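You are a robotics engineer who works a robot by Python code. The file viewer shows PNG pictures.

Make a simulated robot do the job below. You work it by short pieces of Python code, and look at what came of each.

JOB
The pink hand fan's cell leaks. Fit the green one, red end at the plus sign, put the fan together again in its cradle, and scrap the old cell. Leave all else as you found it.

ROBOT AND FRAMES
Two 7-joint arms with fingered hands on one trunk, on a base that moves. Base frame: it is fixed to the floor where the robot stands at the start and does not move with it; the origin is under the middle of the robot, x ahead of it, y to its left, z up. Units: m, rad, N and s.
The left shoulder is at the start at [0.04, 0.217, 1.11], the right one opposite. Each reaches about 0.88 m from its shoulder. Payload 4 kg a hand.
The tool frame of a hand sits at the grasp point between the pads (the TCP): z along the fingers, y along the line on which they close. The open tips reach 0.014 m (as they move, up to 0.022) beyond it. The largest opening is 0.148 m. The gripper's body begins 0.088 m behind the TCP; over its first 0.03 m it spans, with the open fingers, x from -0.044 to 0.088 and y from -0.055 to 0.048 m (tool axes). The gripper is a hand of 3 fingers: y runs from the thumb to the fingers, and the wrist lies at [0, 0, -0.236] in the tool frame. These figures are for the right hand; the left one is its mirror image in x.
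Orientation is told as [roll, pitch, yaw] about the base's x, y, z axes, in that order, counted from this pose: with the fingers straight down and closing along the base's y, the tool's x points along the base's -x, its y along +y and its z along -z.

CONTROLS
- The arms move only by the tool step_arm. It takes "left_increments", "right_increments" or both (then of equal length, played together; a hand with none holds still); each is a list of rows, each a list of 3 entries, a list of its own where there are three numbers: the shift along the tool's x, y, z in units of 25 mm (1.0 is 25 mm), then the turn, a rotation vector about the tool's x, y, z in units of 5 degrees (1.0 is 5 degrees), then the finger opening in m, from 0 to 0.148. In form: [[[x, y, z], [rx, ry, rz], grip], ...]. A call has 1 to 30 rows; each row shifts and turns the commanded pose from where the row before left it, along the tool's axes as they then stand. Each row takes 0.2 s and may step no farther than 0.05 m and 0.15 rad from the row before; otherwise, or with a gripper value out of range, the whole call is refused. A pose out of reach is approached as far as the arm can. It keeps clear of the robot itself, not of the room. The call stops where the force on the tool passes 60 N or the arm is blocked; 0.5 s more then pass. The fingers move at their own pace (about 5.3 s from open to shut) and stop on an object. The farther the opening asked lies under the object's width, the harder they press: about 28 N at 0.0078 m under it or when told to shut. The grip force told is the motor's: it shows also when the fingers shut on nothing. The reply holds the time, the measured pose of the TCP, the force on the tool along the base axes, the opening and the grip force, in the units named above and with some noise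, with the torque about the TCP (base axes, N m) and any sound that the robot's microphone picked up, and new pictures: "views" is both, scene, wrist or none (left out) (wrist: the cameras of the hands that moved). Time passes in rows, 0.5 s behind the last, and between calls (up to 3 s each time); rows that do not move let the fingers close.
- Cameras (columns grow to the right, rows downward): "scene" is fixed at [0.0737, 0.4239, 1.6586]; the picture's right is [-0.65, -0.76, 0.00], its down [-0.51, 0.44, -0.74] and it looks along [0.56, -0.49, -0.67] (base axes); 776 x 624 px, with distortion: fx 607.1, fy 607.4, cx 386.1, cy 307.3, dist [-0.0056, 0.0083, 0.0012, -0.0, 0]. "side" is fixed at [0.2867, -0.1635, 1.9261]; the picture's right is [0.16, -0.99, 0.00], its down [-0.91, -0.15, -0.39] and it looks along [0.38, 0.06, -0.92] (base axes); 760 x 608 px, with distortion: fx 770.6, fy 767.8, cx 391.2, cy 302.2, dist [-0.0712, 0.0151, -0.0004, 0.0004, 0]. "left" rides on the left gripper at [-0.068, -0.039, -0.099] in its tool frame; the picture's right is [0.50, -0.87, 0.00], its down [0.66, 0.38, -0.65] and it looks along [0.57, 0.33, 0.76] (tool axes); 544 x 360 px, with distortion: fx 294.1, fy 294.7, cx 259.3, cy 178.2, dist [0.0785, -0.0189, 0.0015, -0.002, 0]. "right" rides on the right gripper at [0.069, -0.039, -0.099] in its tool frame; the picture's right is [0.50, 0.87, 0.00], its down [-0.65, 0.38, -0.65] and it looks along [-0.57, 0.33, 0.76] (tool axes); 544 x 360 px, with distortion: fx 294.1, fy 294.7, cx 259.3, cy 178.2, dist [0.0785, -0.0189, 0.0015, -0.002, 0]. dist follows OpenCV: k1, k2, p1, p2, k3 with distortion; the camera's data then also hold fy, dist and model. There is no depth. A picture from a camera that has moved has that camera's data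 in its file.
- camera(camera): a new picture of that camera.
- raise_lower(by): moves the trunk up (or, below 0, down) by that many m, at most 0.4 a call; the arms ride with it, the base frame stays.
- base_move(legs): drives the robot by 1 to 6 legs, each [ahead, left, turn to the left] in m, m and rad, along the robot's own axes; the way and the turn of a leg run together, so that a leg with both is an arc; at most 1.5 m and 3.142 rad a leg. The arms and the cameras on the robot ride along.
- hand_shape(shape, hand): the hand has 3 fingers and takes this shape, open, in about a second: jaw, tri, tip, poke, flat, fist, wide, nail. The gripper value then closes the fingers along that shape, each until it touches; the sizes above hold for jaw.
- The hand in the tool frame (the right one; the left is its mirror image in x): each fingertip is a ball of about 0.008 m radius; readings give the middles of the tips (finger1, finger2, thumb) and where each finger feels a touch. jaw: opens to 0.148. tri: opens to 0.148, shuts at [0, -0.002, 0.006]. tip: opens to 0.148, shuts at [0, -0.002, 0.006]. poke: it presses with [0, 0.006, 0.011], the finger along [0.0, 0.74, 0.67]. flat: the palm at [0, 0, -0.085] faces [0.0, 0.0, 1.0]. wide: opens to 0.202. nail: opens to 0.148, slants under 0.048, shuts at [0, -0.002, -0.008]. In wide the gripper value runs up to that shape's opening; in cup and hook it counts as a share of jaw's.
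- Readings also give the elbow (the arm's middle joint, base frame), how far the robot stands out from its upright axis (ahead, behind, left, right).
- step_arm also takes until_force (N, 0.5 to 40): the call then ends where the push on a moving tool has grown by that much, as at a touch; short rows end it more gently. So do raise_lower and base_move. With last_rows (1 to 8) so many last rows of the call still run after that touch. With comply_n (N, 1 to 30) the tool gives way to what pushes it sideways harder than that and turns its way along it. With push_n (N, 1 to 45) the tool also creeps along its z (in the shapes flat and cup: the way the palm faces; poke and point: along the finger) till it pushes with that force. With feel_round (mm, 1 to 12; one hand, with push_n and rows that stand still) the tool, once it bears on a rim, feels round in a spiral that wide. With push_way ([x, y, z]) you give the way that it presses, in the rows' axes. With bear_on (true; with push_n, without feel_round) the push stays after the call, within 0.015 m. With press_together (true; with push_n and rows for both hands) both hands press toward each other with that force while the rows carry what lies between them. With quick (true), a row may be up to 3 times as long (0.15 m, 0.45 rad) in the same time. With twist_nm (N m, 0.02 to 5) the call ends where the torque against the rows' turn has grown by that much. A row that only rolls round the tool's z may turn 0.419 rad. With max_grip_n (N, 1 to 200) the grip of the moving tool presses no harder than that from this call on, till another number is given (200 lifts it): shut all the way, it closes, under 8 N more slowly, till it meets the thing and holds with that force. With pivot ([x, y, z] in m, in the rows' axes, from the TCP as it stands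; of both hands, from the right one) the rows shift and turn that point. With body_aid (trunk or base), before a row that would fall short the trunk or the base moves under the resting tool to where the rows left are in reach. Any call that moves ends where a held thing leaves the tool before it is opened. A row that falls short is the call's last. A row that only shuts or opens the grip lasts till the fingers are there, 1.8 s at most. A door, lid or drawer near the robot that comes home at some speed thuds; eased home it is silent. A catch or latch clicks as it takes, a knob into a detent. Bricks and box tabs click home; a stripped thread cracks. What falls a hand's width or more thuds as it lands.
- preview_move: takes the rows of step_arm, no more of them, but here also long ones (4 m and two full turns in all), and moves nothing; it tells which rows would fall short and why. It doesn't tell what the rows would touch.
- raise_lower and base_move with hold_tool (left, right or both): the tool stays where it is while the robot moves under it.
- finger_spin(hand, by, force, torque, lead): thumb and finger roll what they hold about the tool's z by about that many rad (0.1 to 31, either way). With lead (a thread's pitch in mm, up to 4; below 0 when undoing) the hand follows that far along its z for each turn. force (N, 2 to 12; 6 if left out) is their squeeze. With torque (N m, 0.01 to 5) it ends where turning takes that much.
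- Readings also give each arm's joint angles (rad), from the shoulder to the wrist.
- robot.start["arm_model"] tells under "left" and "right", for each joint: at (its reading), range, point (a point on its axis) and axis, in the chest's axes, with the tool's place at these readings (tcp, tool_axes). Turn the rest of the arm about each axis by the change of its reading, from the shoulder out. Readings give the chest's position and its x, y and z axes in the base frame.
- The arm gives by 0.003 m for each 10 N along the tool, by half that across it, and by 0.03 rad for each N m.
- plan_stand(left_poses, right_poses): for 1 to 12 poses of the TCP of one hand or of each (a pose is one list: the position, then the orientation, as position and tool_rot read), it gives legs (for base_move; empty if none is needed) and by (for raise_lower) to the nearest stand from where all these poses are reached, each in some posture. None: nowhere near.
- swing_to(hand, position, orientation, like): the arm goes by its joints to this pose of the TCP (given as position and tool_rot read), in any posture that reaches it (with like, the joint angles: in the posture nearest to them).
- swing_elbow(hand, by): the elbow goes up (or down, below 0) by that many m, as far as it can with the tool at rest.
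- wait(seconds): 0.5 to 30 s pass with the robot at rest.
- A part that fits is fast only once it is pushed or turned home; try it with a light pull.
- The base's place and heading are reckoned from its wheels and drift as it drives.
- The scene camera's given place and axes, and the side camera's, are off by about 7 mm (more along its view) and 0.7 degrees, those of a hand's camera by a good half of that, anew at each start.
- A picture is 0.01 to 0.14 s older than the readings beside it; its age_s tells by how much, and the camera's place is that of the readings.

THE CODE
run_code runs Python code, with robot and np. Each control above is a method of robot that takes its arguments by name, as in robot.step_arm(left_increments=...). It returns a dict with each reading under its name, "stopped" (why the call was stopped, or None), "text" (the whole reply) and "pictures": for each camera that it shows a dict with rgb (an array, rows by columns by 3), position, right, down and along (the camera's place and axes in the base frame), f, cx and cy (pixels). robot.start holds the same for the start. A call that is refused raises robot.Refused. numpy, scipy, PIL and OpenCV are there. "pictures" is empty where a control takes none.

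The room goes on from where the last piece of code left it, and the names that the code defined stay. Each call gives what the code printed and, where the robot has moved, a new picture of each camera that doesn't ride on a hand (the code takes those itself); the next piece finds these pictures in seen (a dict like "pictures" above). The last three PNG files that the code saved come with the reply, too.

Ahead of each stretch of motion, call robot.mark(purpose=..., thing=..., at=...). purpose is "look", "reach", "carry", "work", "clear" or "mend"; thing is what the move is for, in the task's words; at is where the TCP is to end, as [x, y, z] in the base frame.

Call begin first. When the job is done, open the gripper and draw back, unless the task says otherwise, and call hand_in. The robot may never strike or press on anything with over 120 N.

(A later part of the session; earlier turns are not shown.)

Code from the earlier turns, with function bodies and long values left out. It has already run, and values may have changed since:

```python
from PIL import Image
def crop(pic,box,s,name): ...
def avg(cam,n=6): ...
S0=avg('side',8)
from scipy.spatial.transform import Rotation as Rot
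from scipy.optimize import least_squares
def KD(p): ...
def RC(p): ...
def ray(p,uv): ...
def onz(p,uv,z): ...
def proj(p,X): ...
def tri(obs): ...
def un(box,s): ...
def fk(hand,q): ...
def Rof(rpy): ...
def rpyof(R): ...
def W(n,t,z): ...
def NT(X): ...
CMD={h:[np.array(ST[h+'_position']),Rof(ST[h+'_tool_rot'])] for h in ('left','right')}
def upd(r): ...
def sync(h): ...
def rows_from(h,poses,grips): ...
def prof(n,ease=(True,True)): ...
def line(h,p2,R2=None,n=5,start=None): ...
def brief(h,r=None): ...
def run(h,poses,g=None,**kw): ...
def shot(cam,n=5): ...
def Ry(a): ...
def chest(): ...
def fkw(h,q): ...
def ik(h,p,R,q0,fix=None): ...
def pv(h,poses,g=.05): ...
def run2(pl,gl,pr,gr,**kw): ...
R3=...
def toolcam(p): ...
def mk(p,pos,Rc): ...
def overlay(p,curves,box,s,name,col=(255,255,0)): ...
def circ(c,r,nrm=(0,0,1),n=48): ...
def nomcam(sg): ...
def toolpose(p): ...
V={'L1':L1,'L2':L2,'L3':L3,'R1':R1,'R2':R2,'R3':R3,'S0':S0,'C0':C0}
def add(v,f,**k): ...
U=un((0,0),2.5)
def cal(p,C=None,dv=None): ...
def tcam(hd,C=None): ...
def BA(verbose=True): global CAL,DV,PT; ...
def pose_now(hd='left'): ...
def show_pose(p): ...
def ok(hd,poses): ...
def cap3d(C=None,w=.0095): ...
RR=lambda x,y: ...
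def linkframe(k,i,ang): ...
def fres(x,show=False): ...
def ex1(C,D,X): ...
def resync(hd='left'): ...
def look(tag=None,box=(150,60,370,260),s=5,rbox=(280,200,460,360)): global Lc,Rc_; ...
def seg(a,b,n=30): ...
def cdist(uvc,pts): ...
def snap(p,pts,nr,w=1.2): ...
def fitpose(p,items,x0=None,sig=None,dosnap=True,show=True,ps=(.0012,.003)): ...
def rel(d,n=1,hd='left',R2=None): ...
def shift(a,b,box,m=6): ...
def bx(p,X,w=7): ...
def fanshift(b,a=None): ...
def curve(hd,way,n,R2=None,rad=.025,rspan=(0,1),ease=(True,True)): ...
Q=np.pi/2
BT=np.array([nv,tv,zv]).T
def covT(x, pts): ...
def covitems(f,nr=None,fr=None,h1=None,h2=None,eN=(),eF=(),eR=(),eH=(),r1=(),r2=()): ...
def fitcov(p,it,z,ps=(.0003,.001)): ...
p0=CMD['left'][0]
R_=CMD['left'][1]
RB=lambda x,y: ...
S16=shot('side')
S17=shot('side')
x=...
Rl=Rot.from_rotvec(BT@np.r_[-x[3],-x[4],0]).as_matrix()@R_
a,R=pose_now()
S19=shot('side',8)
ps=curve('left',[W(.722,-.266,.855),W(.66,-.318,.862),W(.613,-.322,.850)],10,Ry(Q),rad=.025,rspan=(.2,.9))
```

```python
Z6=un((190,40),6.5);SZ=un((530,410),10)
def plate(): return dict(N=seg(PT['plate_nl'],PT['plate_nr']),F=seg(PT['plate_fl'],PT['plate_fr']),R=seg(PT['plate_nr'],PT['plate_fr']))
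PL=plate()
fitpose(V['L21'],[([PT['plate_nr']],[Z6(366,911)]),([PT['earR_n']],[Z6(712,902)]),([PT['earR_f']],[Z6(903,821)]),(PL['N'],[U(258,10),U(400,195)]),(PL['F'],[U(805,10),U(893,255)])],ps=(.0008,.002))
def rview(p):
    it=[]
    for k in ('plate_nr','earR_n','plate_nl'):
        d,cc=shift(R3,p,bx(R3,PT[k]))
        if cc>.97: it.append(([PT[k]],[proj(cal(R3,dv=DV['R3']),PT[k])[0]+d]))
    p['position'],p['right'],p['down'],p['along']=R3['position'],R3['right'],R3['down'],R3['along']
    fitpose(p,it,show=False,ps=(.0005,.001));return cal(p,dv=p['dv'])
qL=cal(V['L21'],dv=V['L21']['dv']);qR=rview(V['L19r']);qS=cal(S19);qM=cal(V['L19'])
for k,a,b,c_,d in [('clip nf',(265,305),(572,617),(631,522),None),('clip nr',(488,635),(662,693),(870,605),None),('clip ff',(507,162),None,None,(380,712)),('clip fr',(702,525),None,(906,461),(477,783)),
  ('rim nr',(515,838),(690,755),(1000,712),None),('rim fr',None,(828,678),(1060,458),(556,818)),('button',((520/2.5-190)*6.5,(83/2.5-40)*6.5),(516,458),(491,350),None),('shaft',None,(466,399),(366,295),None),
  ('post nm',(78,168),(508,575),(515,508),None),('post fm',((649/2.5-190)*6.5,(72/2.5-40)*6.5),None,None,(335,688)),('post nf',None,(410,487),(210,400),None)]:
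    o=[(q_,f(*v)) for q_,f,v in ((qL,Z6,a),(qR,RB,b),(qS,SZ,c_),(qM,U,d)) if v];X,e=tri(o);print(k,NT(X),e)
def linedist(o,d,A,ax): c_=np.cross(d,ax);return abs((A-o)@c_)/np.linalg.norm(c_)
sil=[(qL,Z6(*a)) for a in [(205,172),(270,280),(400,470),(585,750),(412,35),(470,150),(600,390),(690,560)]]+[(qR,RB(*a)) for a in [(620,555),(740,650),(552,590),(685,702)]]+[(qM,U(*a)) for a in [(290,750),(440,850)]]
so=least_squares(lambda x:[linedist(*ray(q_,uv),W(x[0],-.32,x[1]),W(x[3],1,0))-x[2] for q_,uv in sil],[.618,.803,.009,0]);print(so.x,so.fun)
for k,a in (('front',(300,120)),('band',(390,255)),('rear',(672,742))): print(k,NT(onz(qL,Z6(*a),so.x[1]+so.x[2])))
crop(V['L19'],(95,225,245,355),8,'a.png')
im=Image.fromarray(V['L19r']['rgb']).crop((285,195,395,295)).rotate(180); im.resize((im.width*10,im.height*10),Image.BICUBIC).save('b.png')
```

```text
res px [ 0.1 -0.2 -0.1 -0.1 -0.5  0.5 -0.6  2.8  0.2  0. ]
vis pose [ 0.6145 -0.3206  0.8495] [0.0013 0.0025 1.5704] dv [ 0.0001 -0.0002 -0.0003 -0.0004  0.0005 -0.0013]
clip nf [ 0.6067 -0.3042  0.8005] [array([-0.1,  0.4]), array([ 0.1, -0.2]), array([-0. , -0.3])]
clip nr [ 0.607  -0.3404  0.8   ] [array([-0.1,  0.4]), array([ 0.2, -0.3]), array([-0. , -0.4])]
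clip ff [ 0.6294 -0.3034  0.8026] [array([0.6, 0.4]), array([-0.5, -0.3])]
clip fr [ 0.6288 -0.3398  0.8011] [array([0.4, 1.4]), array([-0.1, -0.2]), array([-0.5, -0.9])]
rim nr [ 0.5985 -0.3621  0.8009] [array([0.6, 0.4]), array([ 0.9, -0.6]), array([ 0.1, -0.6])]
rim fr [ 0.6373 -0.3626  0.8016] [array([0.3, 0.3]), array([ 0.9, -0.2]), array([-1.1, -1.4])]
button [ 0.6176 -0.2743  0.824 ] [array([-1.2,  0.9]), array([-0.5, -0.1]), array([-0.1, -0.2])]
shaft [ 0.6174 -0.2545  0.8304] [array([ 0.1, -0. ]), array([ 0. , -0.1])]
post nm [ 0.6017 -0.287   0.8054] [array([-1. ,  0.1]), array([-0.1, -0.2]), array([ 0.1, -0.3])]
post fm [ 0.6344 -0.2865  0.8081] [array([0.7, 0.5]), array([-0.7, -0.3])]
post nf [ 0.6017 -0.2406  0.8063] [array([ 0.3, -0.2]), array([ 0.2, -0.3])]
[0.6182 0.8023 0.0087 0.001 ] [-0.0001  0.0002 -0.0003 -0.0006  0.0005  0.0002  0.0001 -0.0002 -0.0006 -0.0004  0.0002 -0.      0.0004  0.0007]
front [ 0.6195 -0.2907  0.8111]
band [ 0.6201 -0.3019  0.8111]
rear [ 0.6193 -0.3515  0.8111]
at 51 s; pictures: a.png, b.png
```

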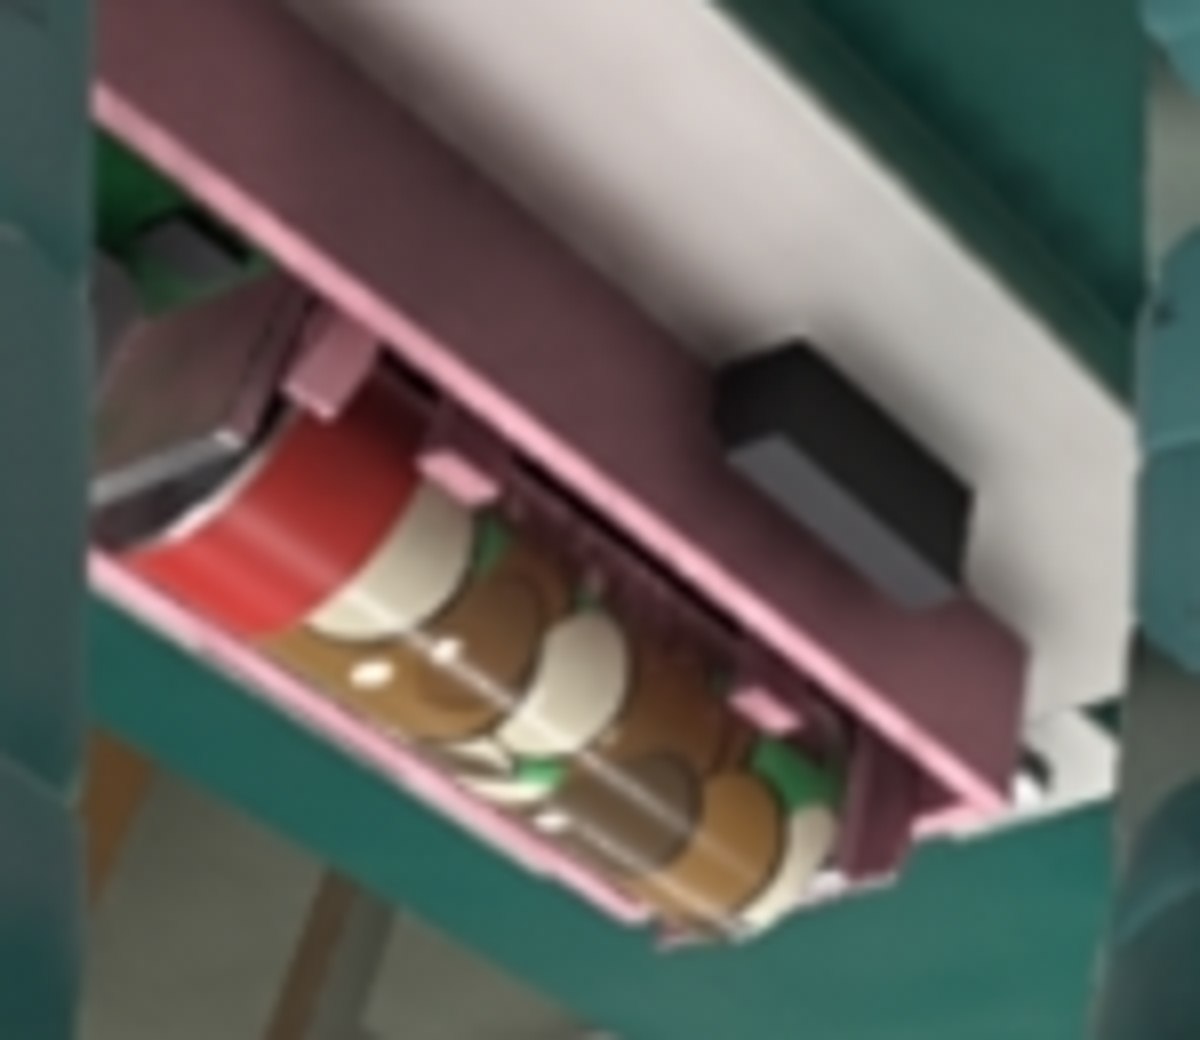

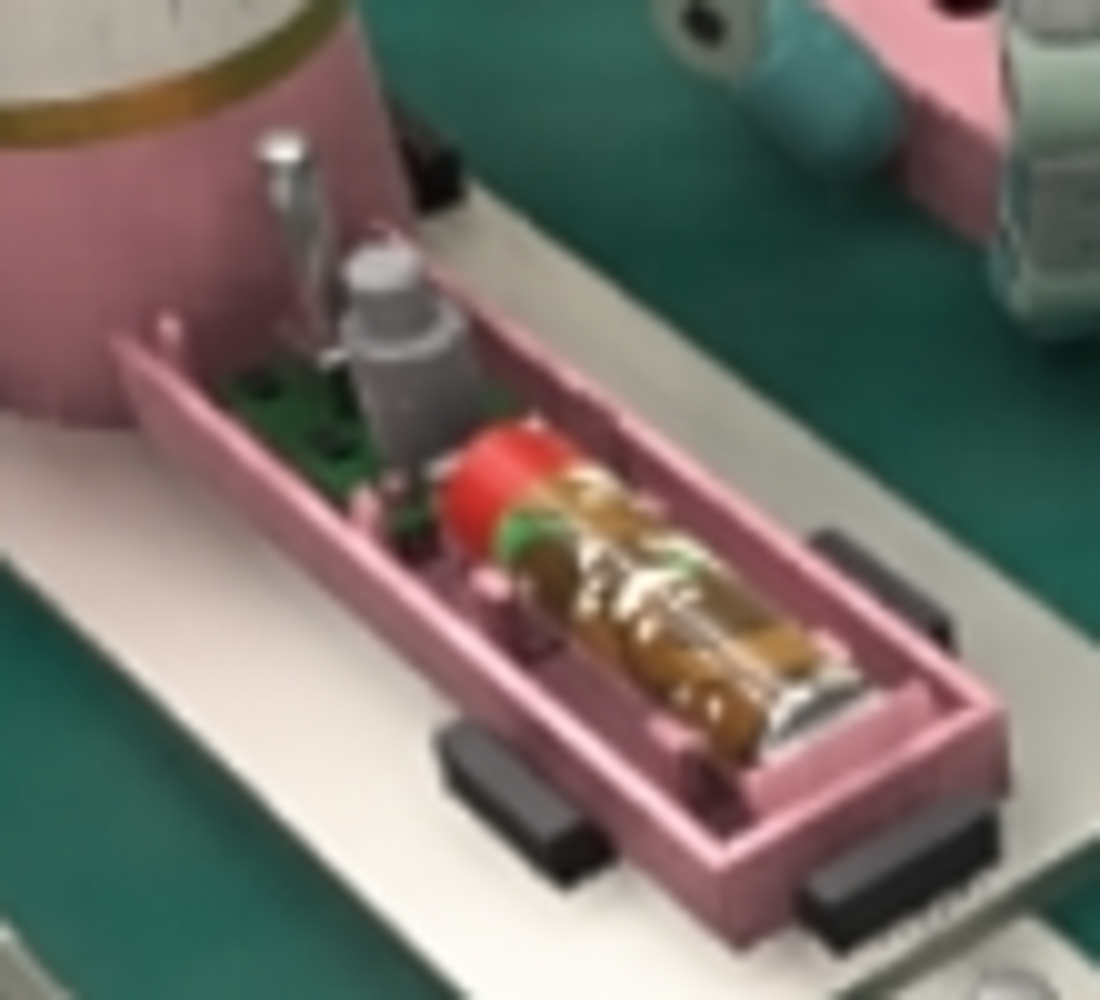

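```python
CMD['left']=[a.copy() for a in V['L21']['vis']]
ps=line('left',W(.6128,-.322,.826),Ry(Q+.003),4)
r=run('left',ok('left',ps+line('left',W(.6128,-.322,.811),None,6,start=ps[-1])),.036,until_force=4)
look('L22');crop(Lc,(0,0,544,360),2.5,'a.png')
```

```text
left t 54.0 ntz [ 0.6113 -0.324   0.8176] cmd [ 0.6128 -0.322   0.811 ] rot [0.003, 0.001, 1.384] F [-0.4  0.6  1.5] M [ 0.05 -0.02  0.01] w 0.0345 gf 0.0 stop stopped in row 10 (left hand): the force on the tool changed by as much as was asked; the commanded pose now lies on the row's line, as far along as the tool got
    {'left_touch': [[-0.0223, 0.0117, 0.015], None, None], "left joints allow a turn about the tool's z of": [4.189, -2.094], 'stopped in row 10 (left hand)': "the force on the tool changed by as much as was asked; the commanded pose now lies on the row's line, as far along as the tool got"}
pose [ 0.6114 -0.3241  0.8168] [0.0041 0.0009 1.5719] cmd [ 0.6128 -0.322   0.811 ]
tips [[-0.023, 0.0128, 0.0062], [0.0227, 0.0136, 0.0062], [0.0004, -0.0259, 0.0051]]
at 54 s; pictures: scene, side, b.png, a.png
```

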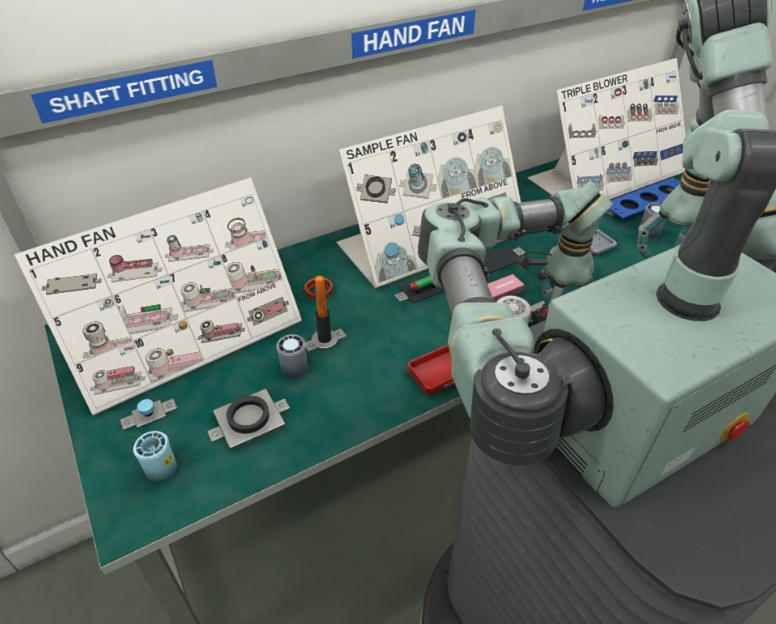

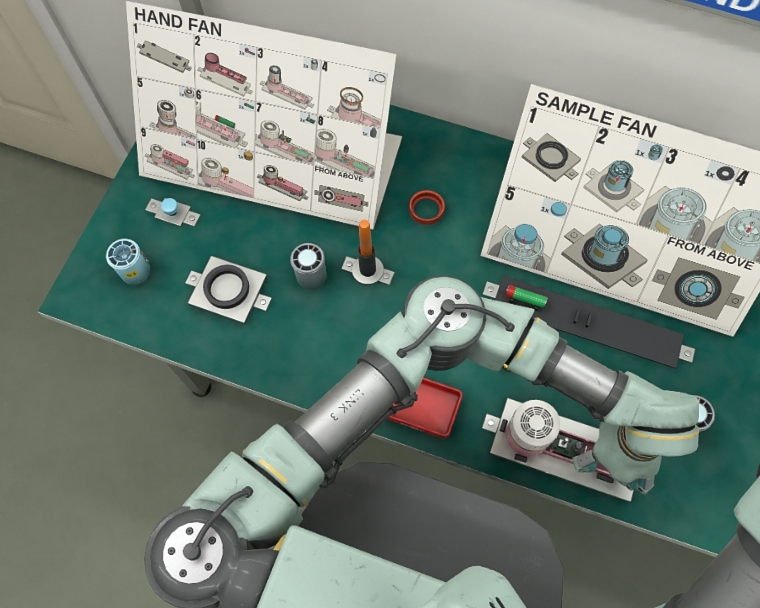

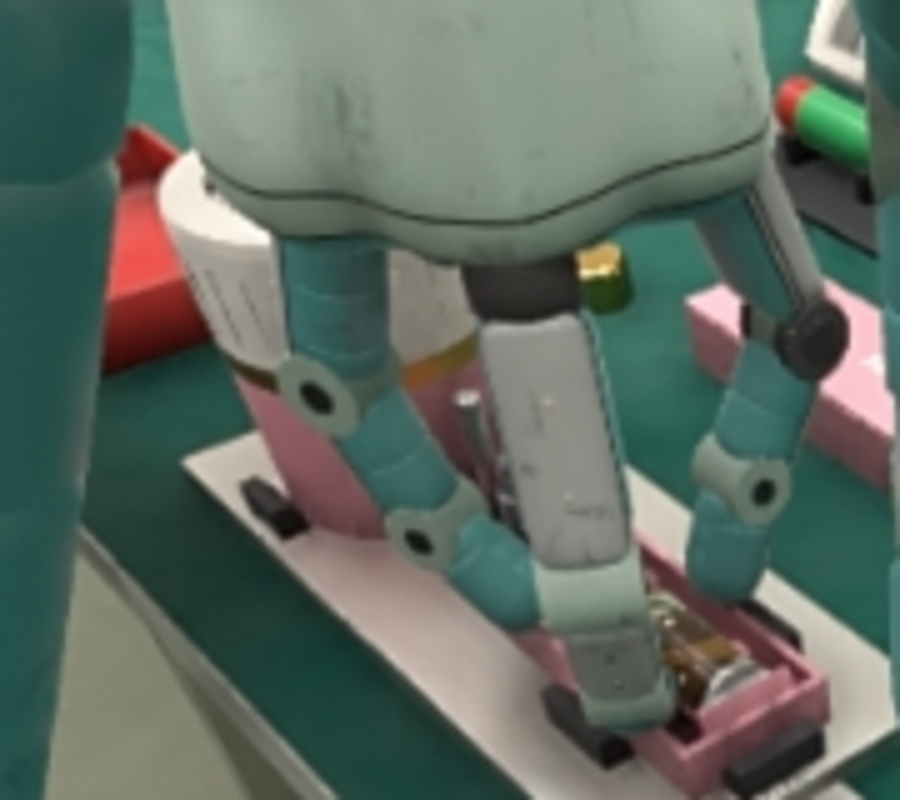

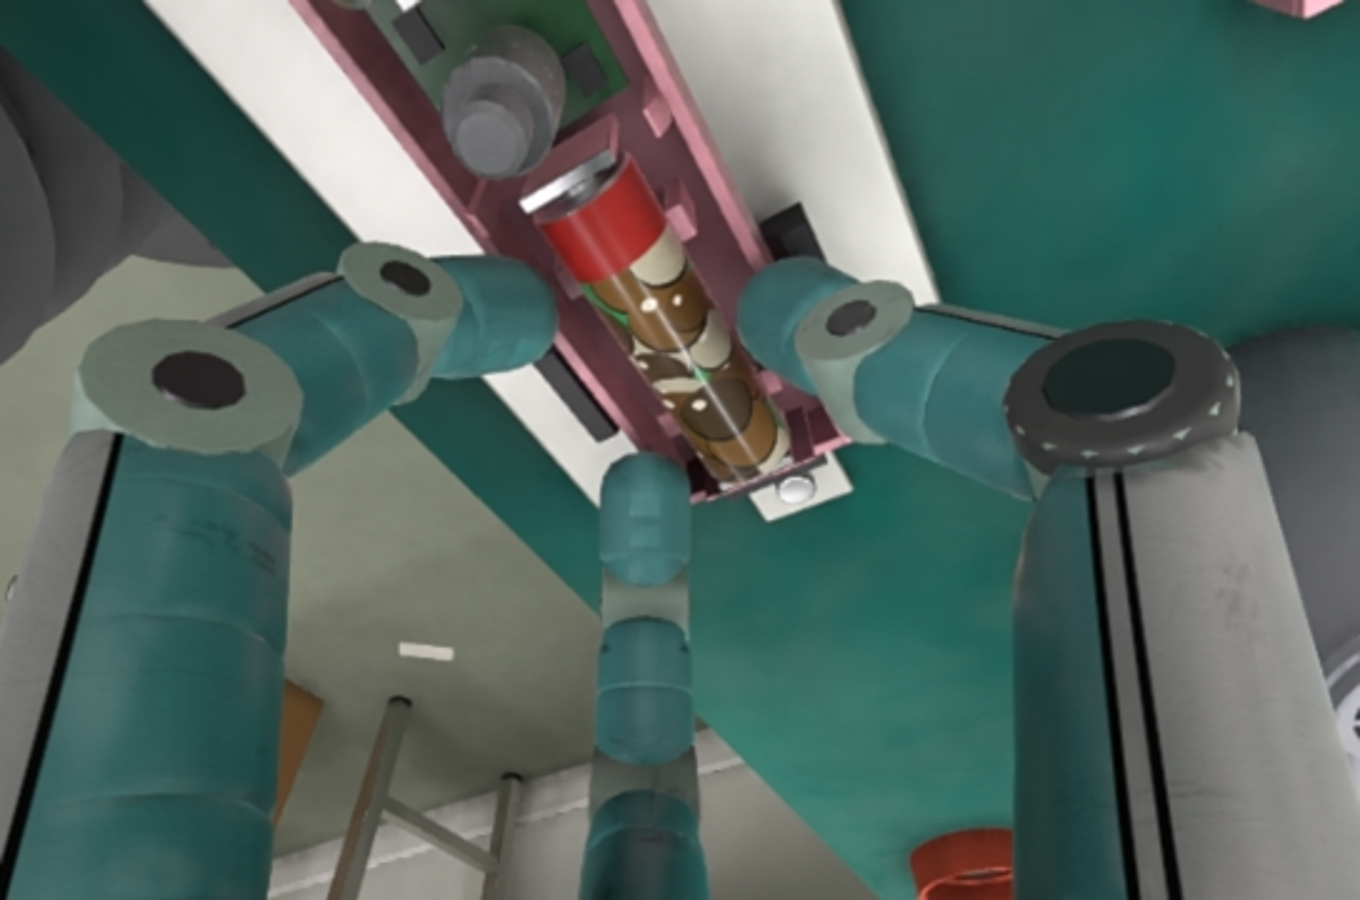

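```python
fitpose(V['L22'],[([PT['earR_n']],[U(769,522)]),([PT['earR_f']],[U(853,489)]),(PL['N'],[U(152,10),U(350,228),U(560,462)]),(PL['F'],[U(836,10),U(925,275)])],ps=(.0012,.002))
v=NT(V['L22']['vis'][0]);CMD['left']=[V['L22']['vis'][0].copy(),CMD['left'][1]]
p1=CMD['left'][0];R_=CMD['left'][1];dn,dt=.6127-v[0],-.3222-v[1];print(dn,dt)
ps=[(p1+W(*d),R_) for d in [(dn,dt,.0005),(dn,dt,-.0005),(dn,dt,-.002),(dn,dt,-.0028),(dn,dt,-.0028),(dn,dt,-.0028),(dn,dt,-.0028)]]
r=run('left',ps,[.026,.026,.026,.008,.008,.008,.008],max_grip_n=12)
look('L23');crop(Lc,(0,0,544,360),2.5,'a.png')
```

```text
res px [-0.5 -0.1 -0.8  0.9 -0.1 -0.   0.7 -0.   1. ]
vis pose [ 0.6123 -0.3217  0.8173] [0.0032 0.0003 1.5695] dv [ 0.0013  0.002   0.0006 -0.001   0.0012 -0.0021]
0.0004010259571977093 -0.0005031520412183688
left t 56.7 ntz [ 0.6127 -0.324   0.8161] cmd [ 0.6127 -0.3222  0.8145] rot [0.003, 0.002, 1.391] F [0.5 0.5 4.4] M [ 0.02 -0.03 -0.02] w 0.0176 gf 5.0 stop None
    {'left_mean force': [-0.05, -0.01, 4.21], 'left_touch': [[-0.011, 0.0024, 0.0118], [0.01, 0.0029, 0.0131], [0.0005, -0.0121, 0.0091]], 'right_mean force': [0.04, -0.01, 0.11], "left joints allow a turn about the tool's z of": [4.189, -2.094]}
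pose [ 0.6118 -0.3243  0.8141] [0.0021 0.0006 1.5788] cmd [ 0.6127 -0.3222  0.8145]
tips [[-0.0102, 0.0079, 0.0046], [0.011, 0.0076, 0.0048], [-0.0006, -0.0173, 0.0061]]
at 57 s; pictures: scene, side, b.png, a.png
```

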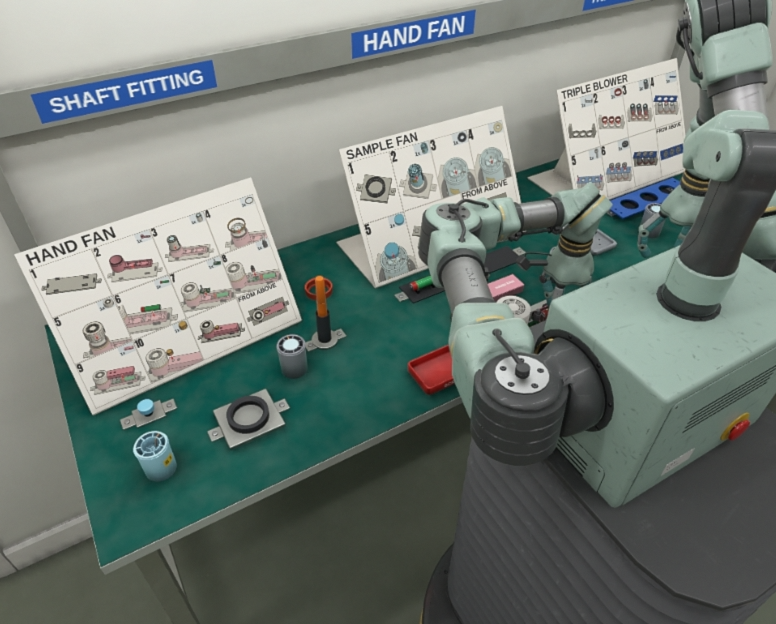

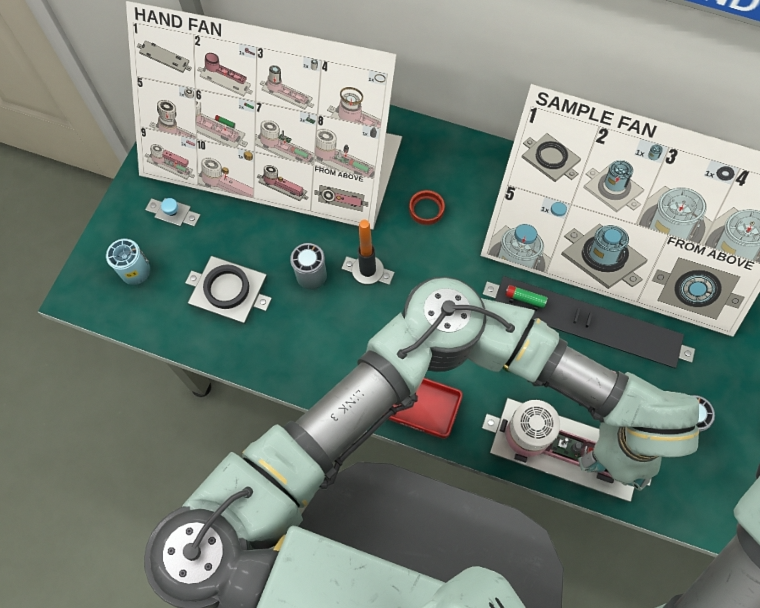

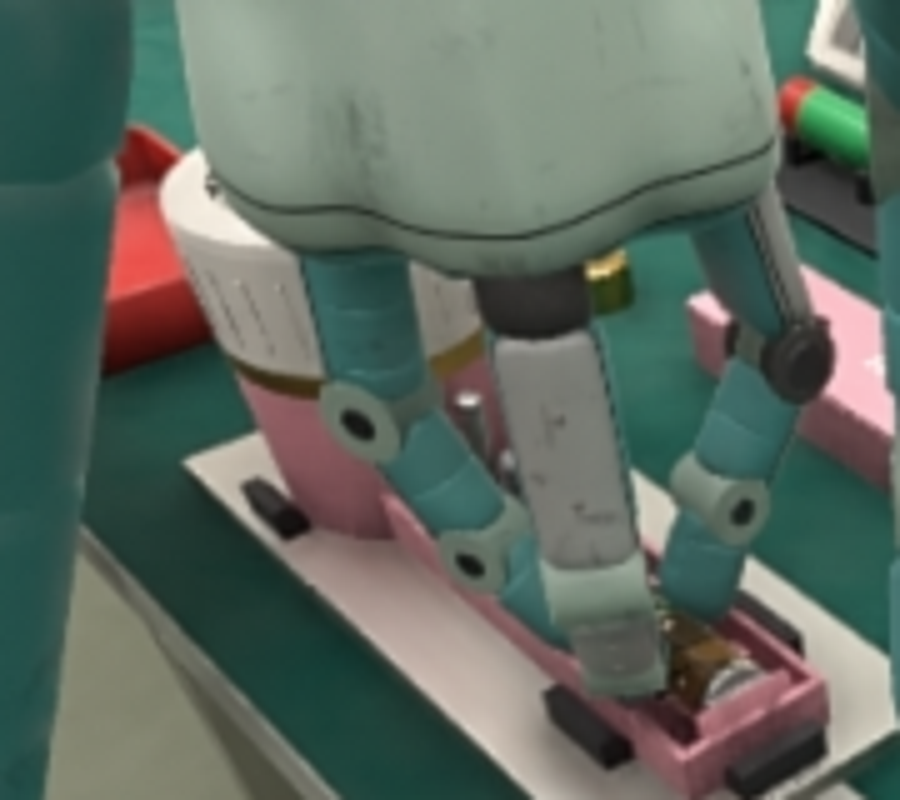

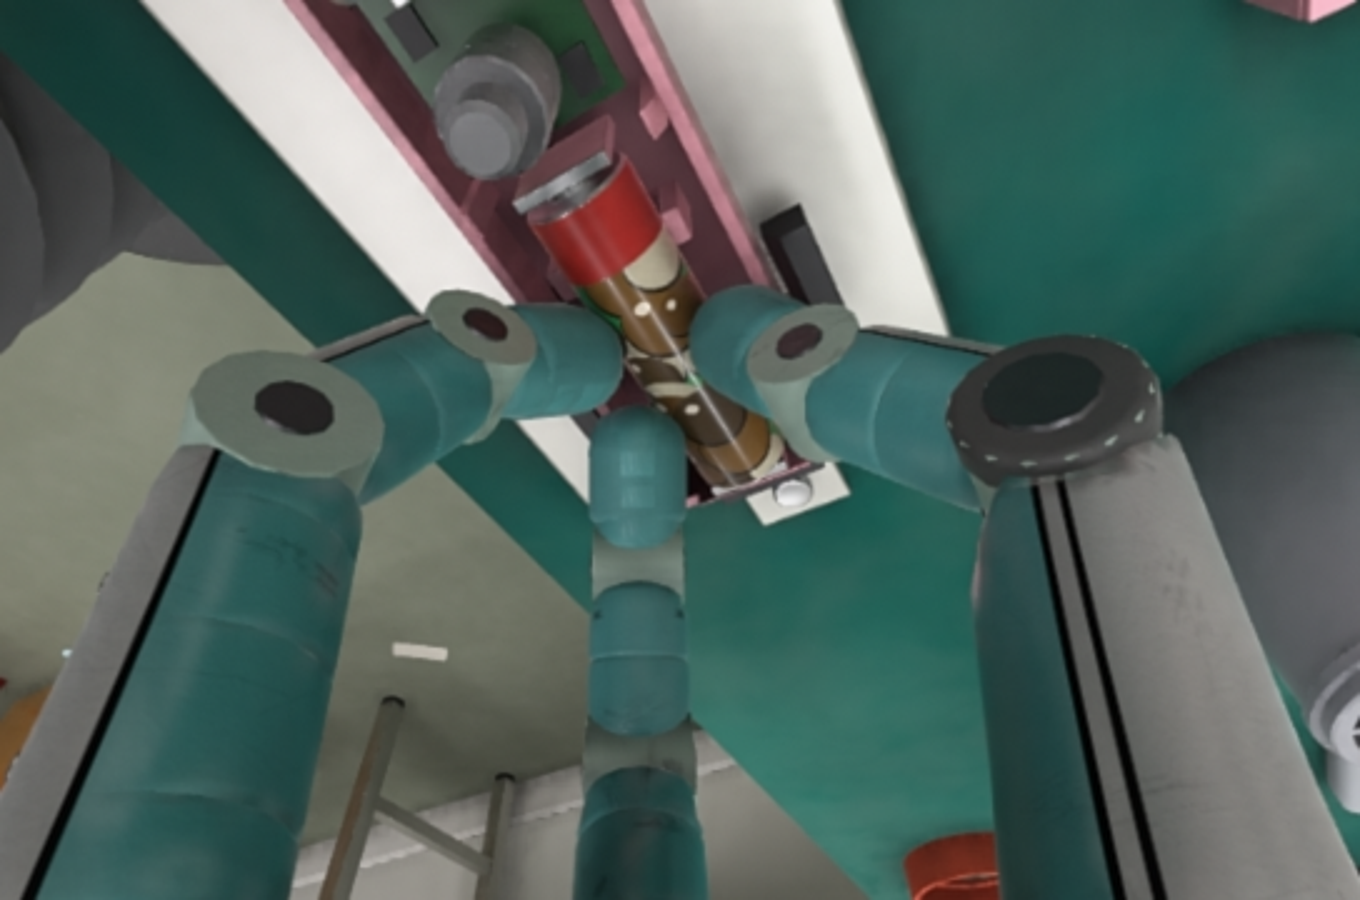

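```python
robot.mark(purpose='work',thing='old cell',at=W(.6127,-.322,.86).tolist())
r=run('left',rel((0,0,.007),5),until_force=10)
look('L24');crop(Lc,(0,0,544,360),2.5,'a.png')
```

```text
left t 58.2 ntz [ 0.6124 -0.3244  0.8206] cmd [ 0.6127 -0.3222  0.8215] rot [0.003, 0.0, 1.391] F [0.  0.5 0.4] M [-0.04 -0.01  0.01] w 0.0142 gf 4.8 stop None
    {'left_touch': [None, None, [-0.0016, -0.0108, 0.0118]], "left joints allow a turn about the tool's z of": [4.189, -2.094]}
pose [ 0.6122 -0.3242  0.8197] [ 0.0027 -0.0002  1.5771] cmd [ 0.6127 -0.3222  0.8215]
tips [[-0.0067, 0.004, 0.0023], [0.0072, 0.0046, 0.0019], [-0.0004, -0.0115, 0.0038]]
at 58 s; pictures: scene, side, b.png, a.png
```

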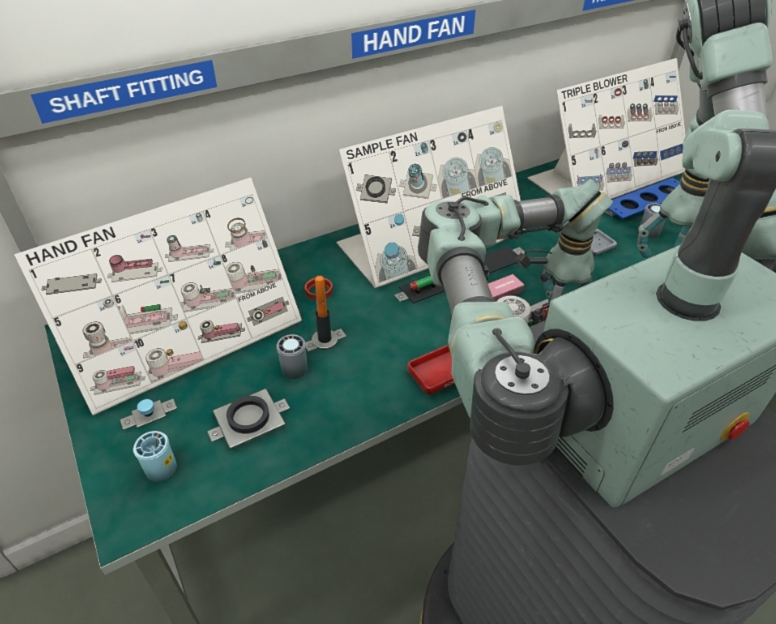

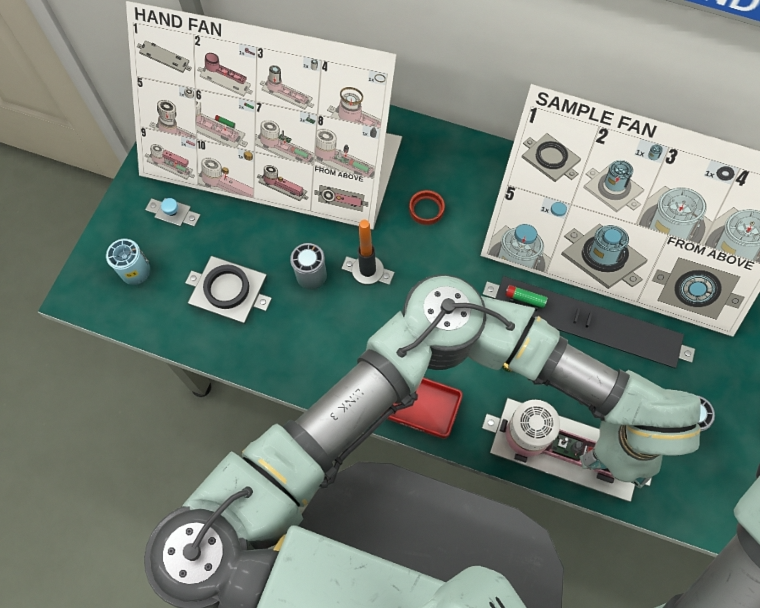

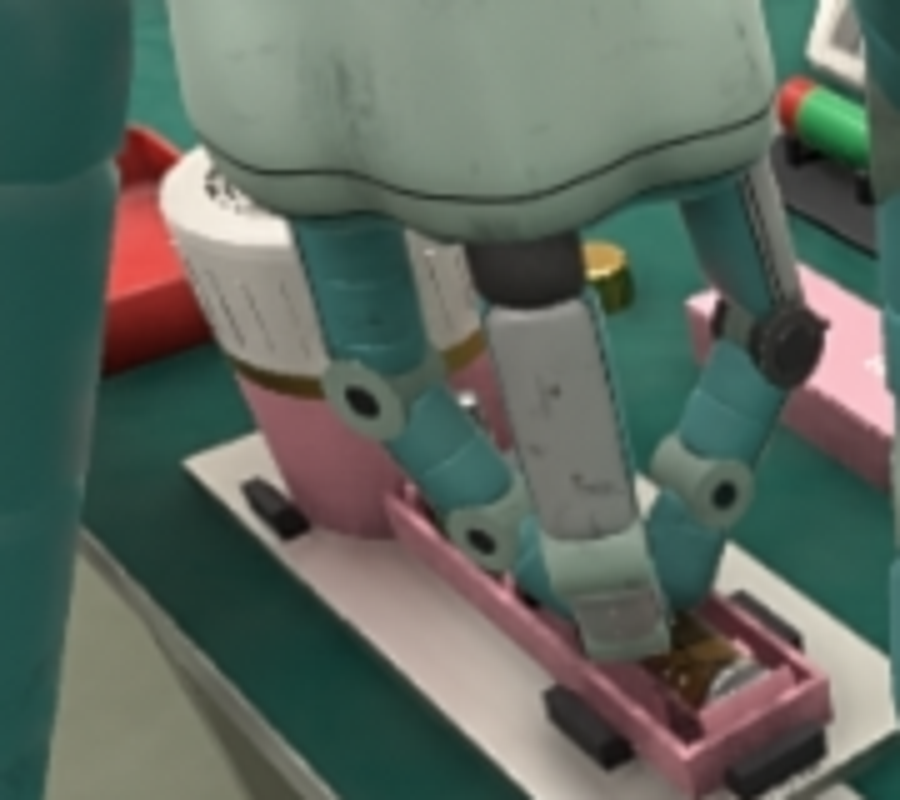

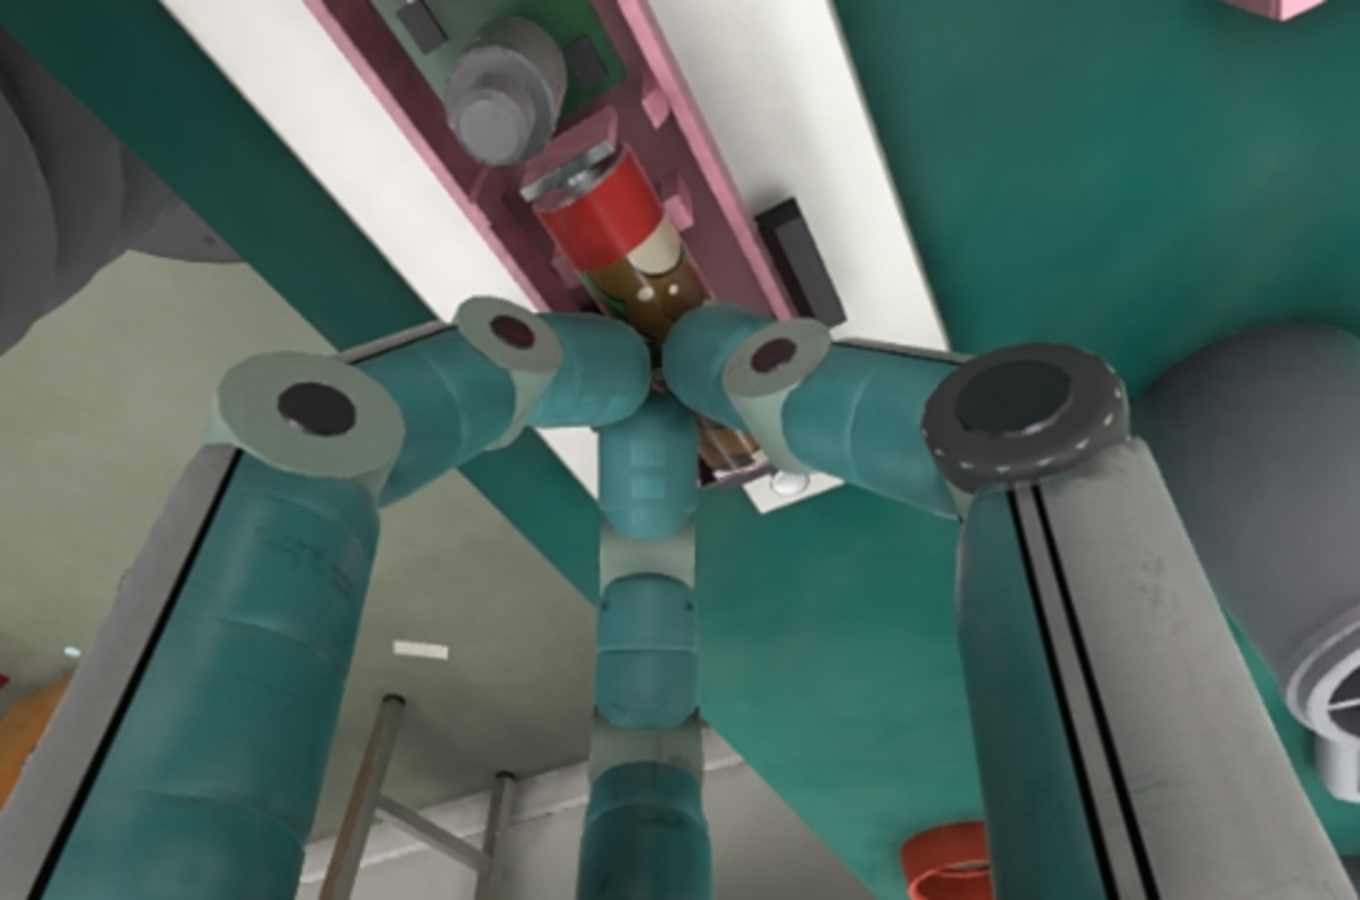

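```python
robot.mark(purpose='mend',thing='old cell',at=W(.6127,-.322,.812).tolist())
r=run('left',rel((0,0,.018),3),.04)
r=upd(robot.hand_shape(shape='nail',hand='left'));print(r['text'])
look('L25');crop(Lc,(0,0,544,360),2.5,'a.png')
```

```text
left t 59.2 ntz [ 0.6128 -0.3239  0.8398] cmd [ 0.6127 -0.3222  0.8395] rot [0.003, 0.002, 1.391] F [ 0.  -0.2 -0.8] M [0.03 0.04 0.  ] w 0.0394 gf 0.1 stop None
    {"left joints allow a turn about the tool's z of": [4.189, -2.094]}
time: 60.1
left_position: [0.5414, -0.4328, 0.8397]
left_tool_rot: [0.003, 0.0, 1.391]
left_contact_force: [-0.2, -0.2, -0.6]
left_moment: [0.0, 0.03, 0.01]
left_grip_width: 0.1413
left_grasp_force: 0.0
left_shape: nail
left_fingertips: [[-0.0701, 0.0403, 0.0068], [0.0689, 0.0403, 0.0073], [-0.0004, -0.0809, 0.0062]]
left_joint angles: [1.538, -0.311, -1.644, 1.435, -2.164, 1.815, 1.183]
left_elbow: [0.6064, -0.1614, 1.0949]
right_position: [0.4336, -0.6133, 0.9261]
right_tool_rot: [0.0, 0.004, 0.11]
right_contact_force: [0.8, 0.6, 1.3]
right_moment: [-0.01, 0.0, 0.01]
right_grip_width: 0.0697
right_grasp_force: 0.1
right_shape: jaw
right_fingertips: [[0.0366, 0.0215, 0.0066], [-0.0369, 0.0213, 0.006], [0.0003, -0.0432, 0.006]]
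right_joint angles: [2.553, 0.044, 2.365, 2.36, 0.756, 0.553, -0.405]
right_elbow: [0.4287, -0.464, 1.4036]
trunk travel left (down, up): [-0.28, 0.225]
robot x, y, heading: [0.2203, -0.1629, -0.186]
stands out: [0.454, 0.276, 0.284, 0.482]
chest position: [0.227, -0.1674, 1.1093]
chest axes: [[0.9828, -0.1846, -0.004], [0.1846, 0.9828, 0.0019], [0.0035, -0.0026, 1.0]]
pose [ 0.6127 -0.3241  0.8378] [ 0.0022 -0.0002  1.5782] cmd [ 0.6127 -0.3222  0.8395]
tips [[-0.0701, 0.0403, 0.0068], [0.0689, 0.0403, 0.0073], [-0.0004, -0.0809, 0.0062]]
at 60 s; pictures: scene, side, b.png, a.png
```

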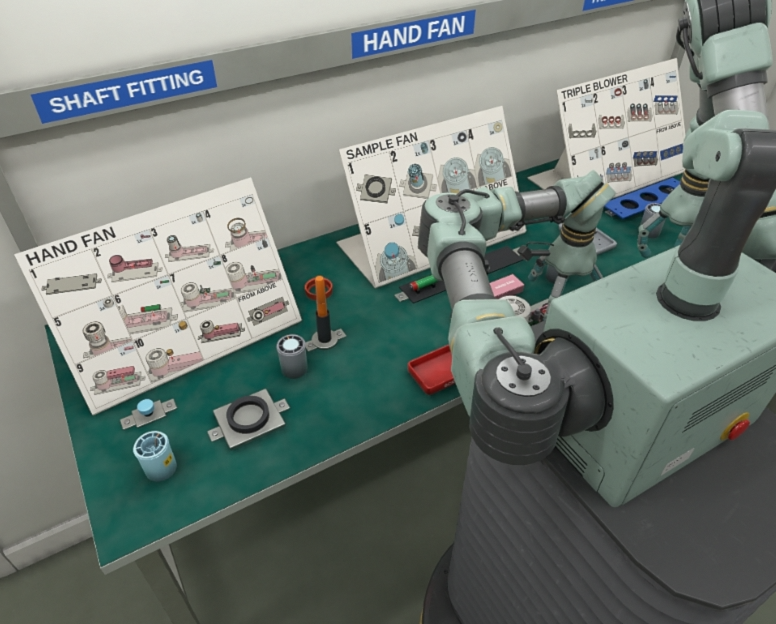

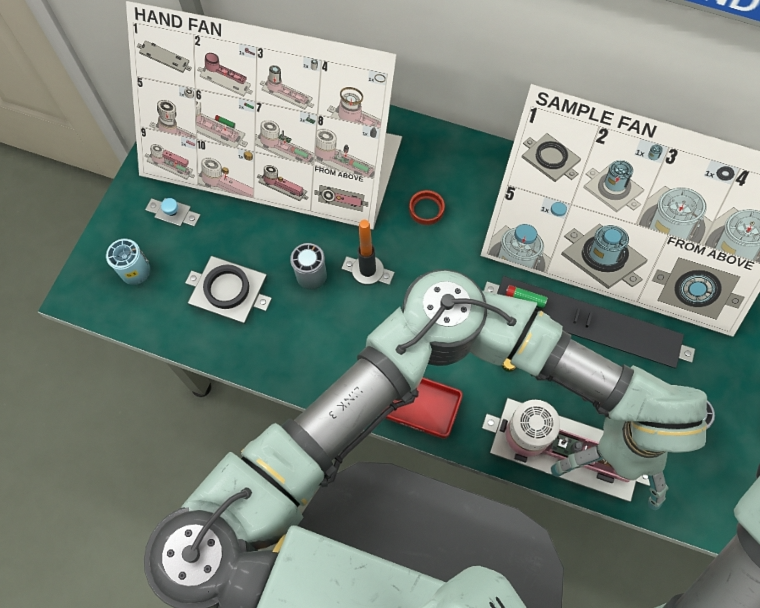

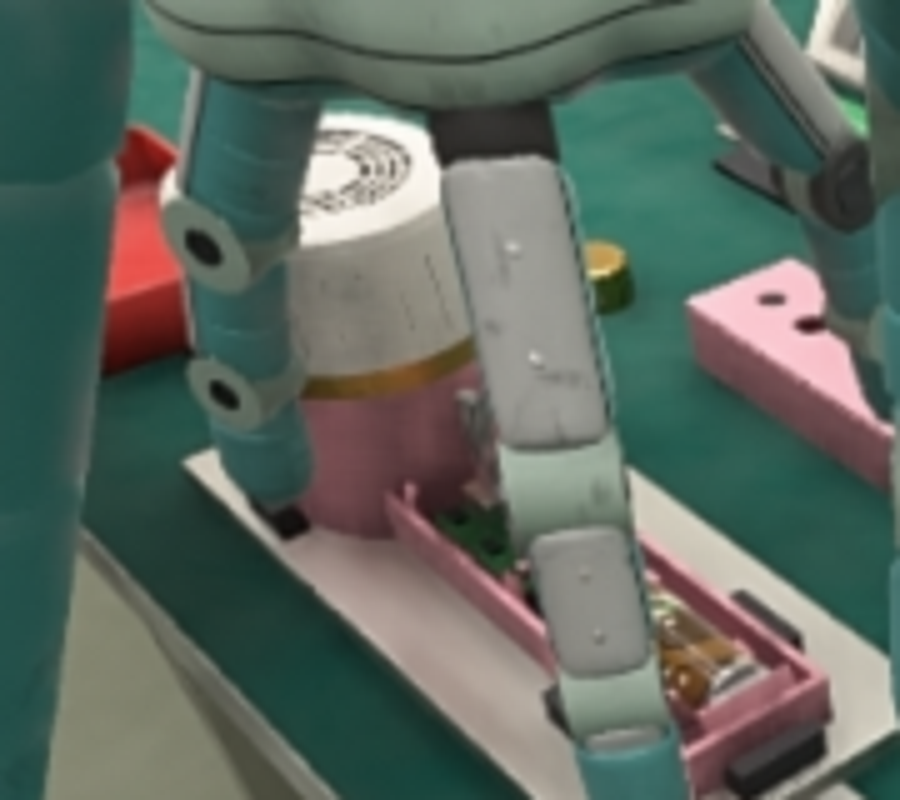

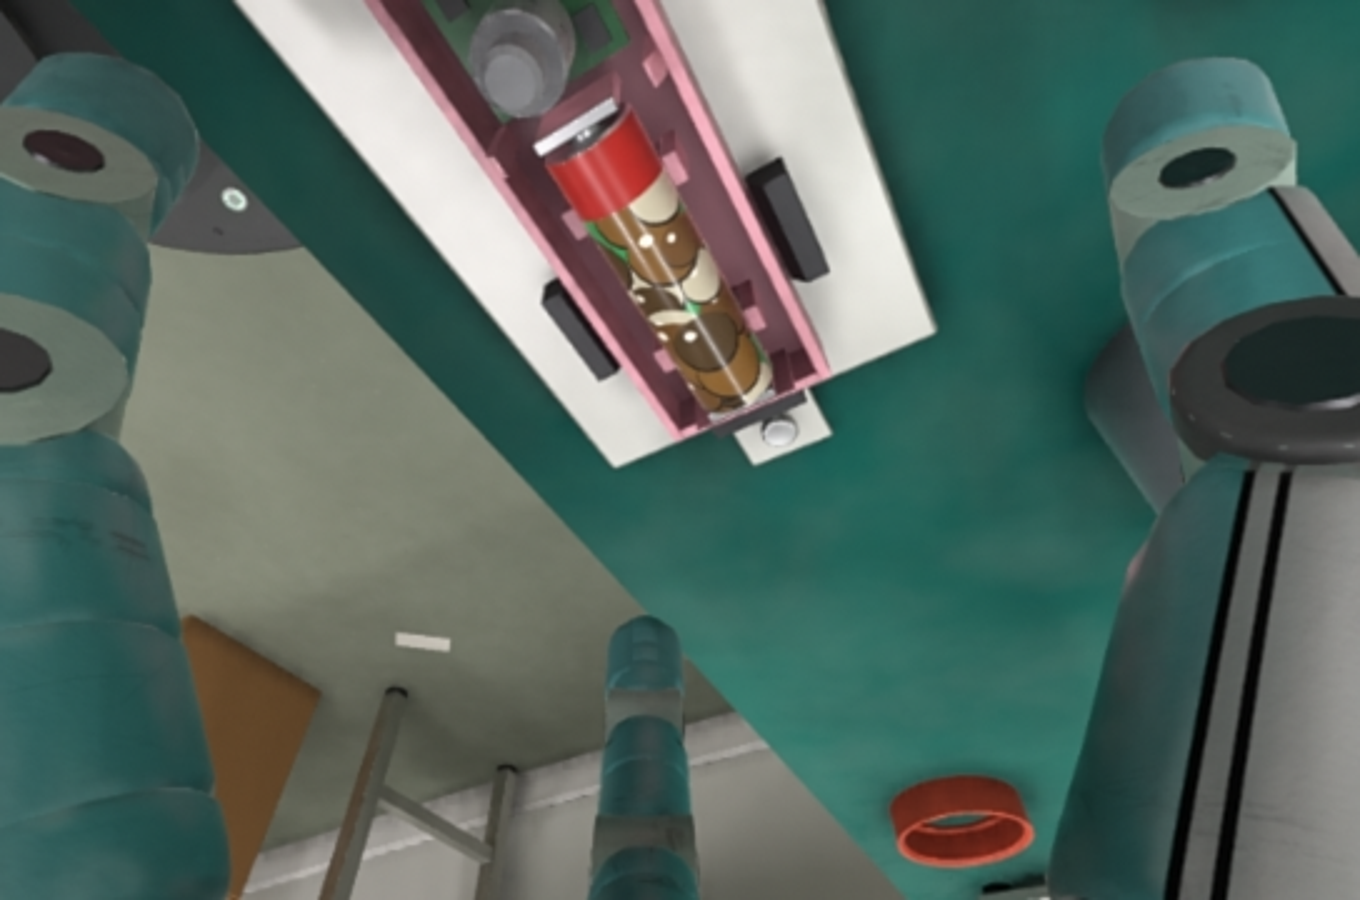

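```python
fitpose(V['L25'],[([PT['plate_nr']],[U(616,468)]),([PT['plate_fr']],[U(937,332)]),([PT['earR_n']],[U(755,465)]),([PT['earR_f']],[U(833,433)]),(PL['N'],[U(241,10),U(430,239),U(590,436)]),(PL['F'],[U(822,10),U(925,300)])],ps=(.0012,.002))
r=run('left',rel((0,.0005,-.004),18),.030)
look('L26');crop(Lc,(0,0,544,360),2.5,'a.png');C26=shot('scene');crop(C26,(510,220,620,330),9,'c.png')
```

```text
res px [-0.   0.  -0.3 -0.2 -0.1  0.1 -0.7  0.9 -0.3  0.2  0.6  0.3  0.2]
vis pose [ 0.6124 -0.3229  0.8387] [ 0.0026 -0.0008  1.5769] dv [-0.      0.0011  0.0009 -0.0003  0.0014 -0.0006]
left t 65.9 ntz [ 0.6119 -0.3248  0.8355] cmd [ 0.6127 -0.3217  0.8355] rot [0.003, 0.0, 1.391] F [0.7 0.3 0.4] M [0.01 0.02 0.03] w 0.03 gf 0.1 stop None
    {"left joints allow a turn about the tool's z of": [4.189, -2.094]}
pose [ 0.6121 -0.3242  0.8344] [ 0.0045 -0.0006  1.5783] cmd [ 0.6127 -0.3217  0.8355]
tips [[-0.0205, 0.0122, -0.0074], [0.0205, 0.0109, -0.0079], [0.0002, -0.0235, -0.0075]]
at 66 s; pictures: scene, side, b.png, a.png, c.png
```

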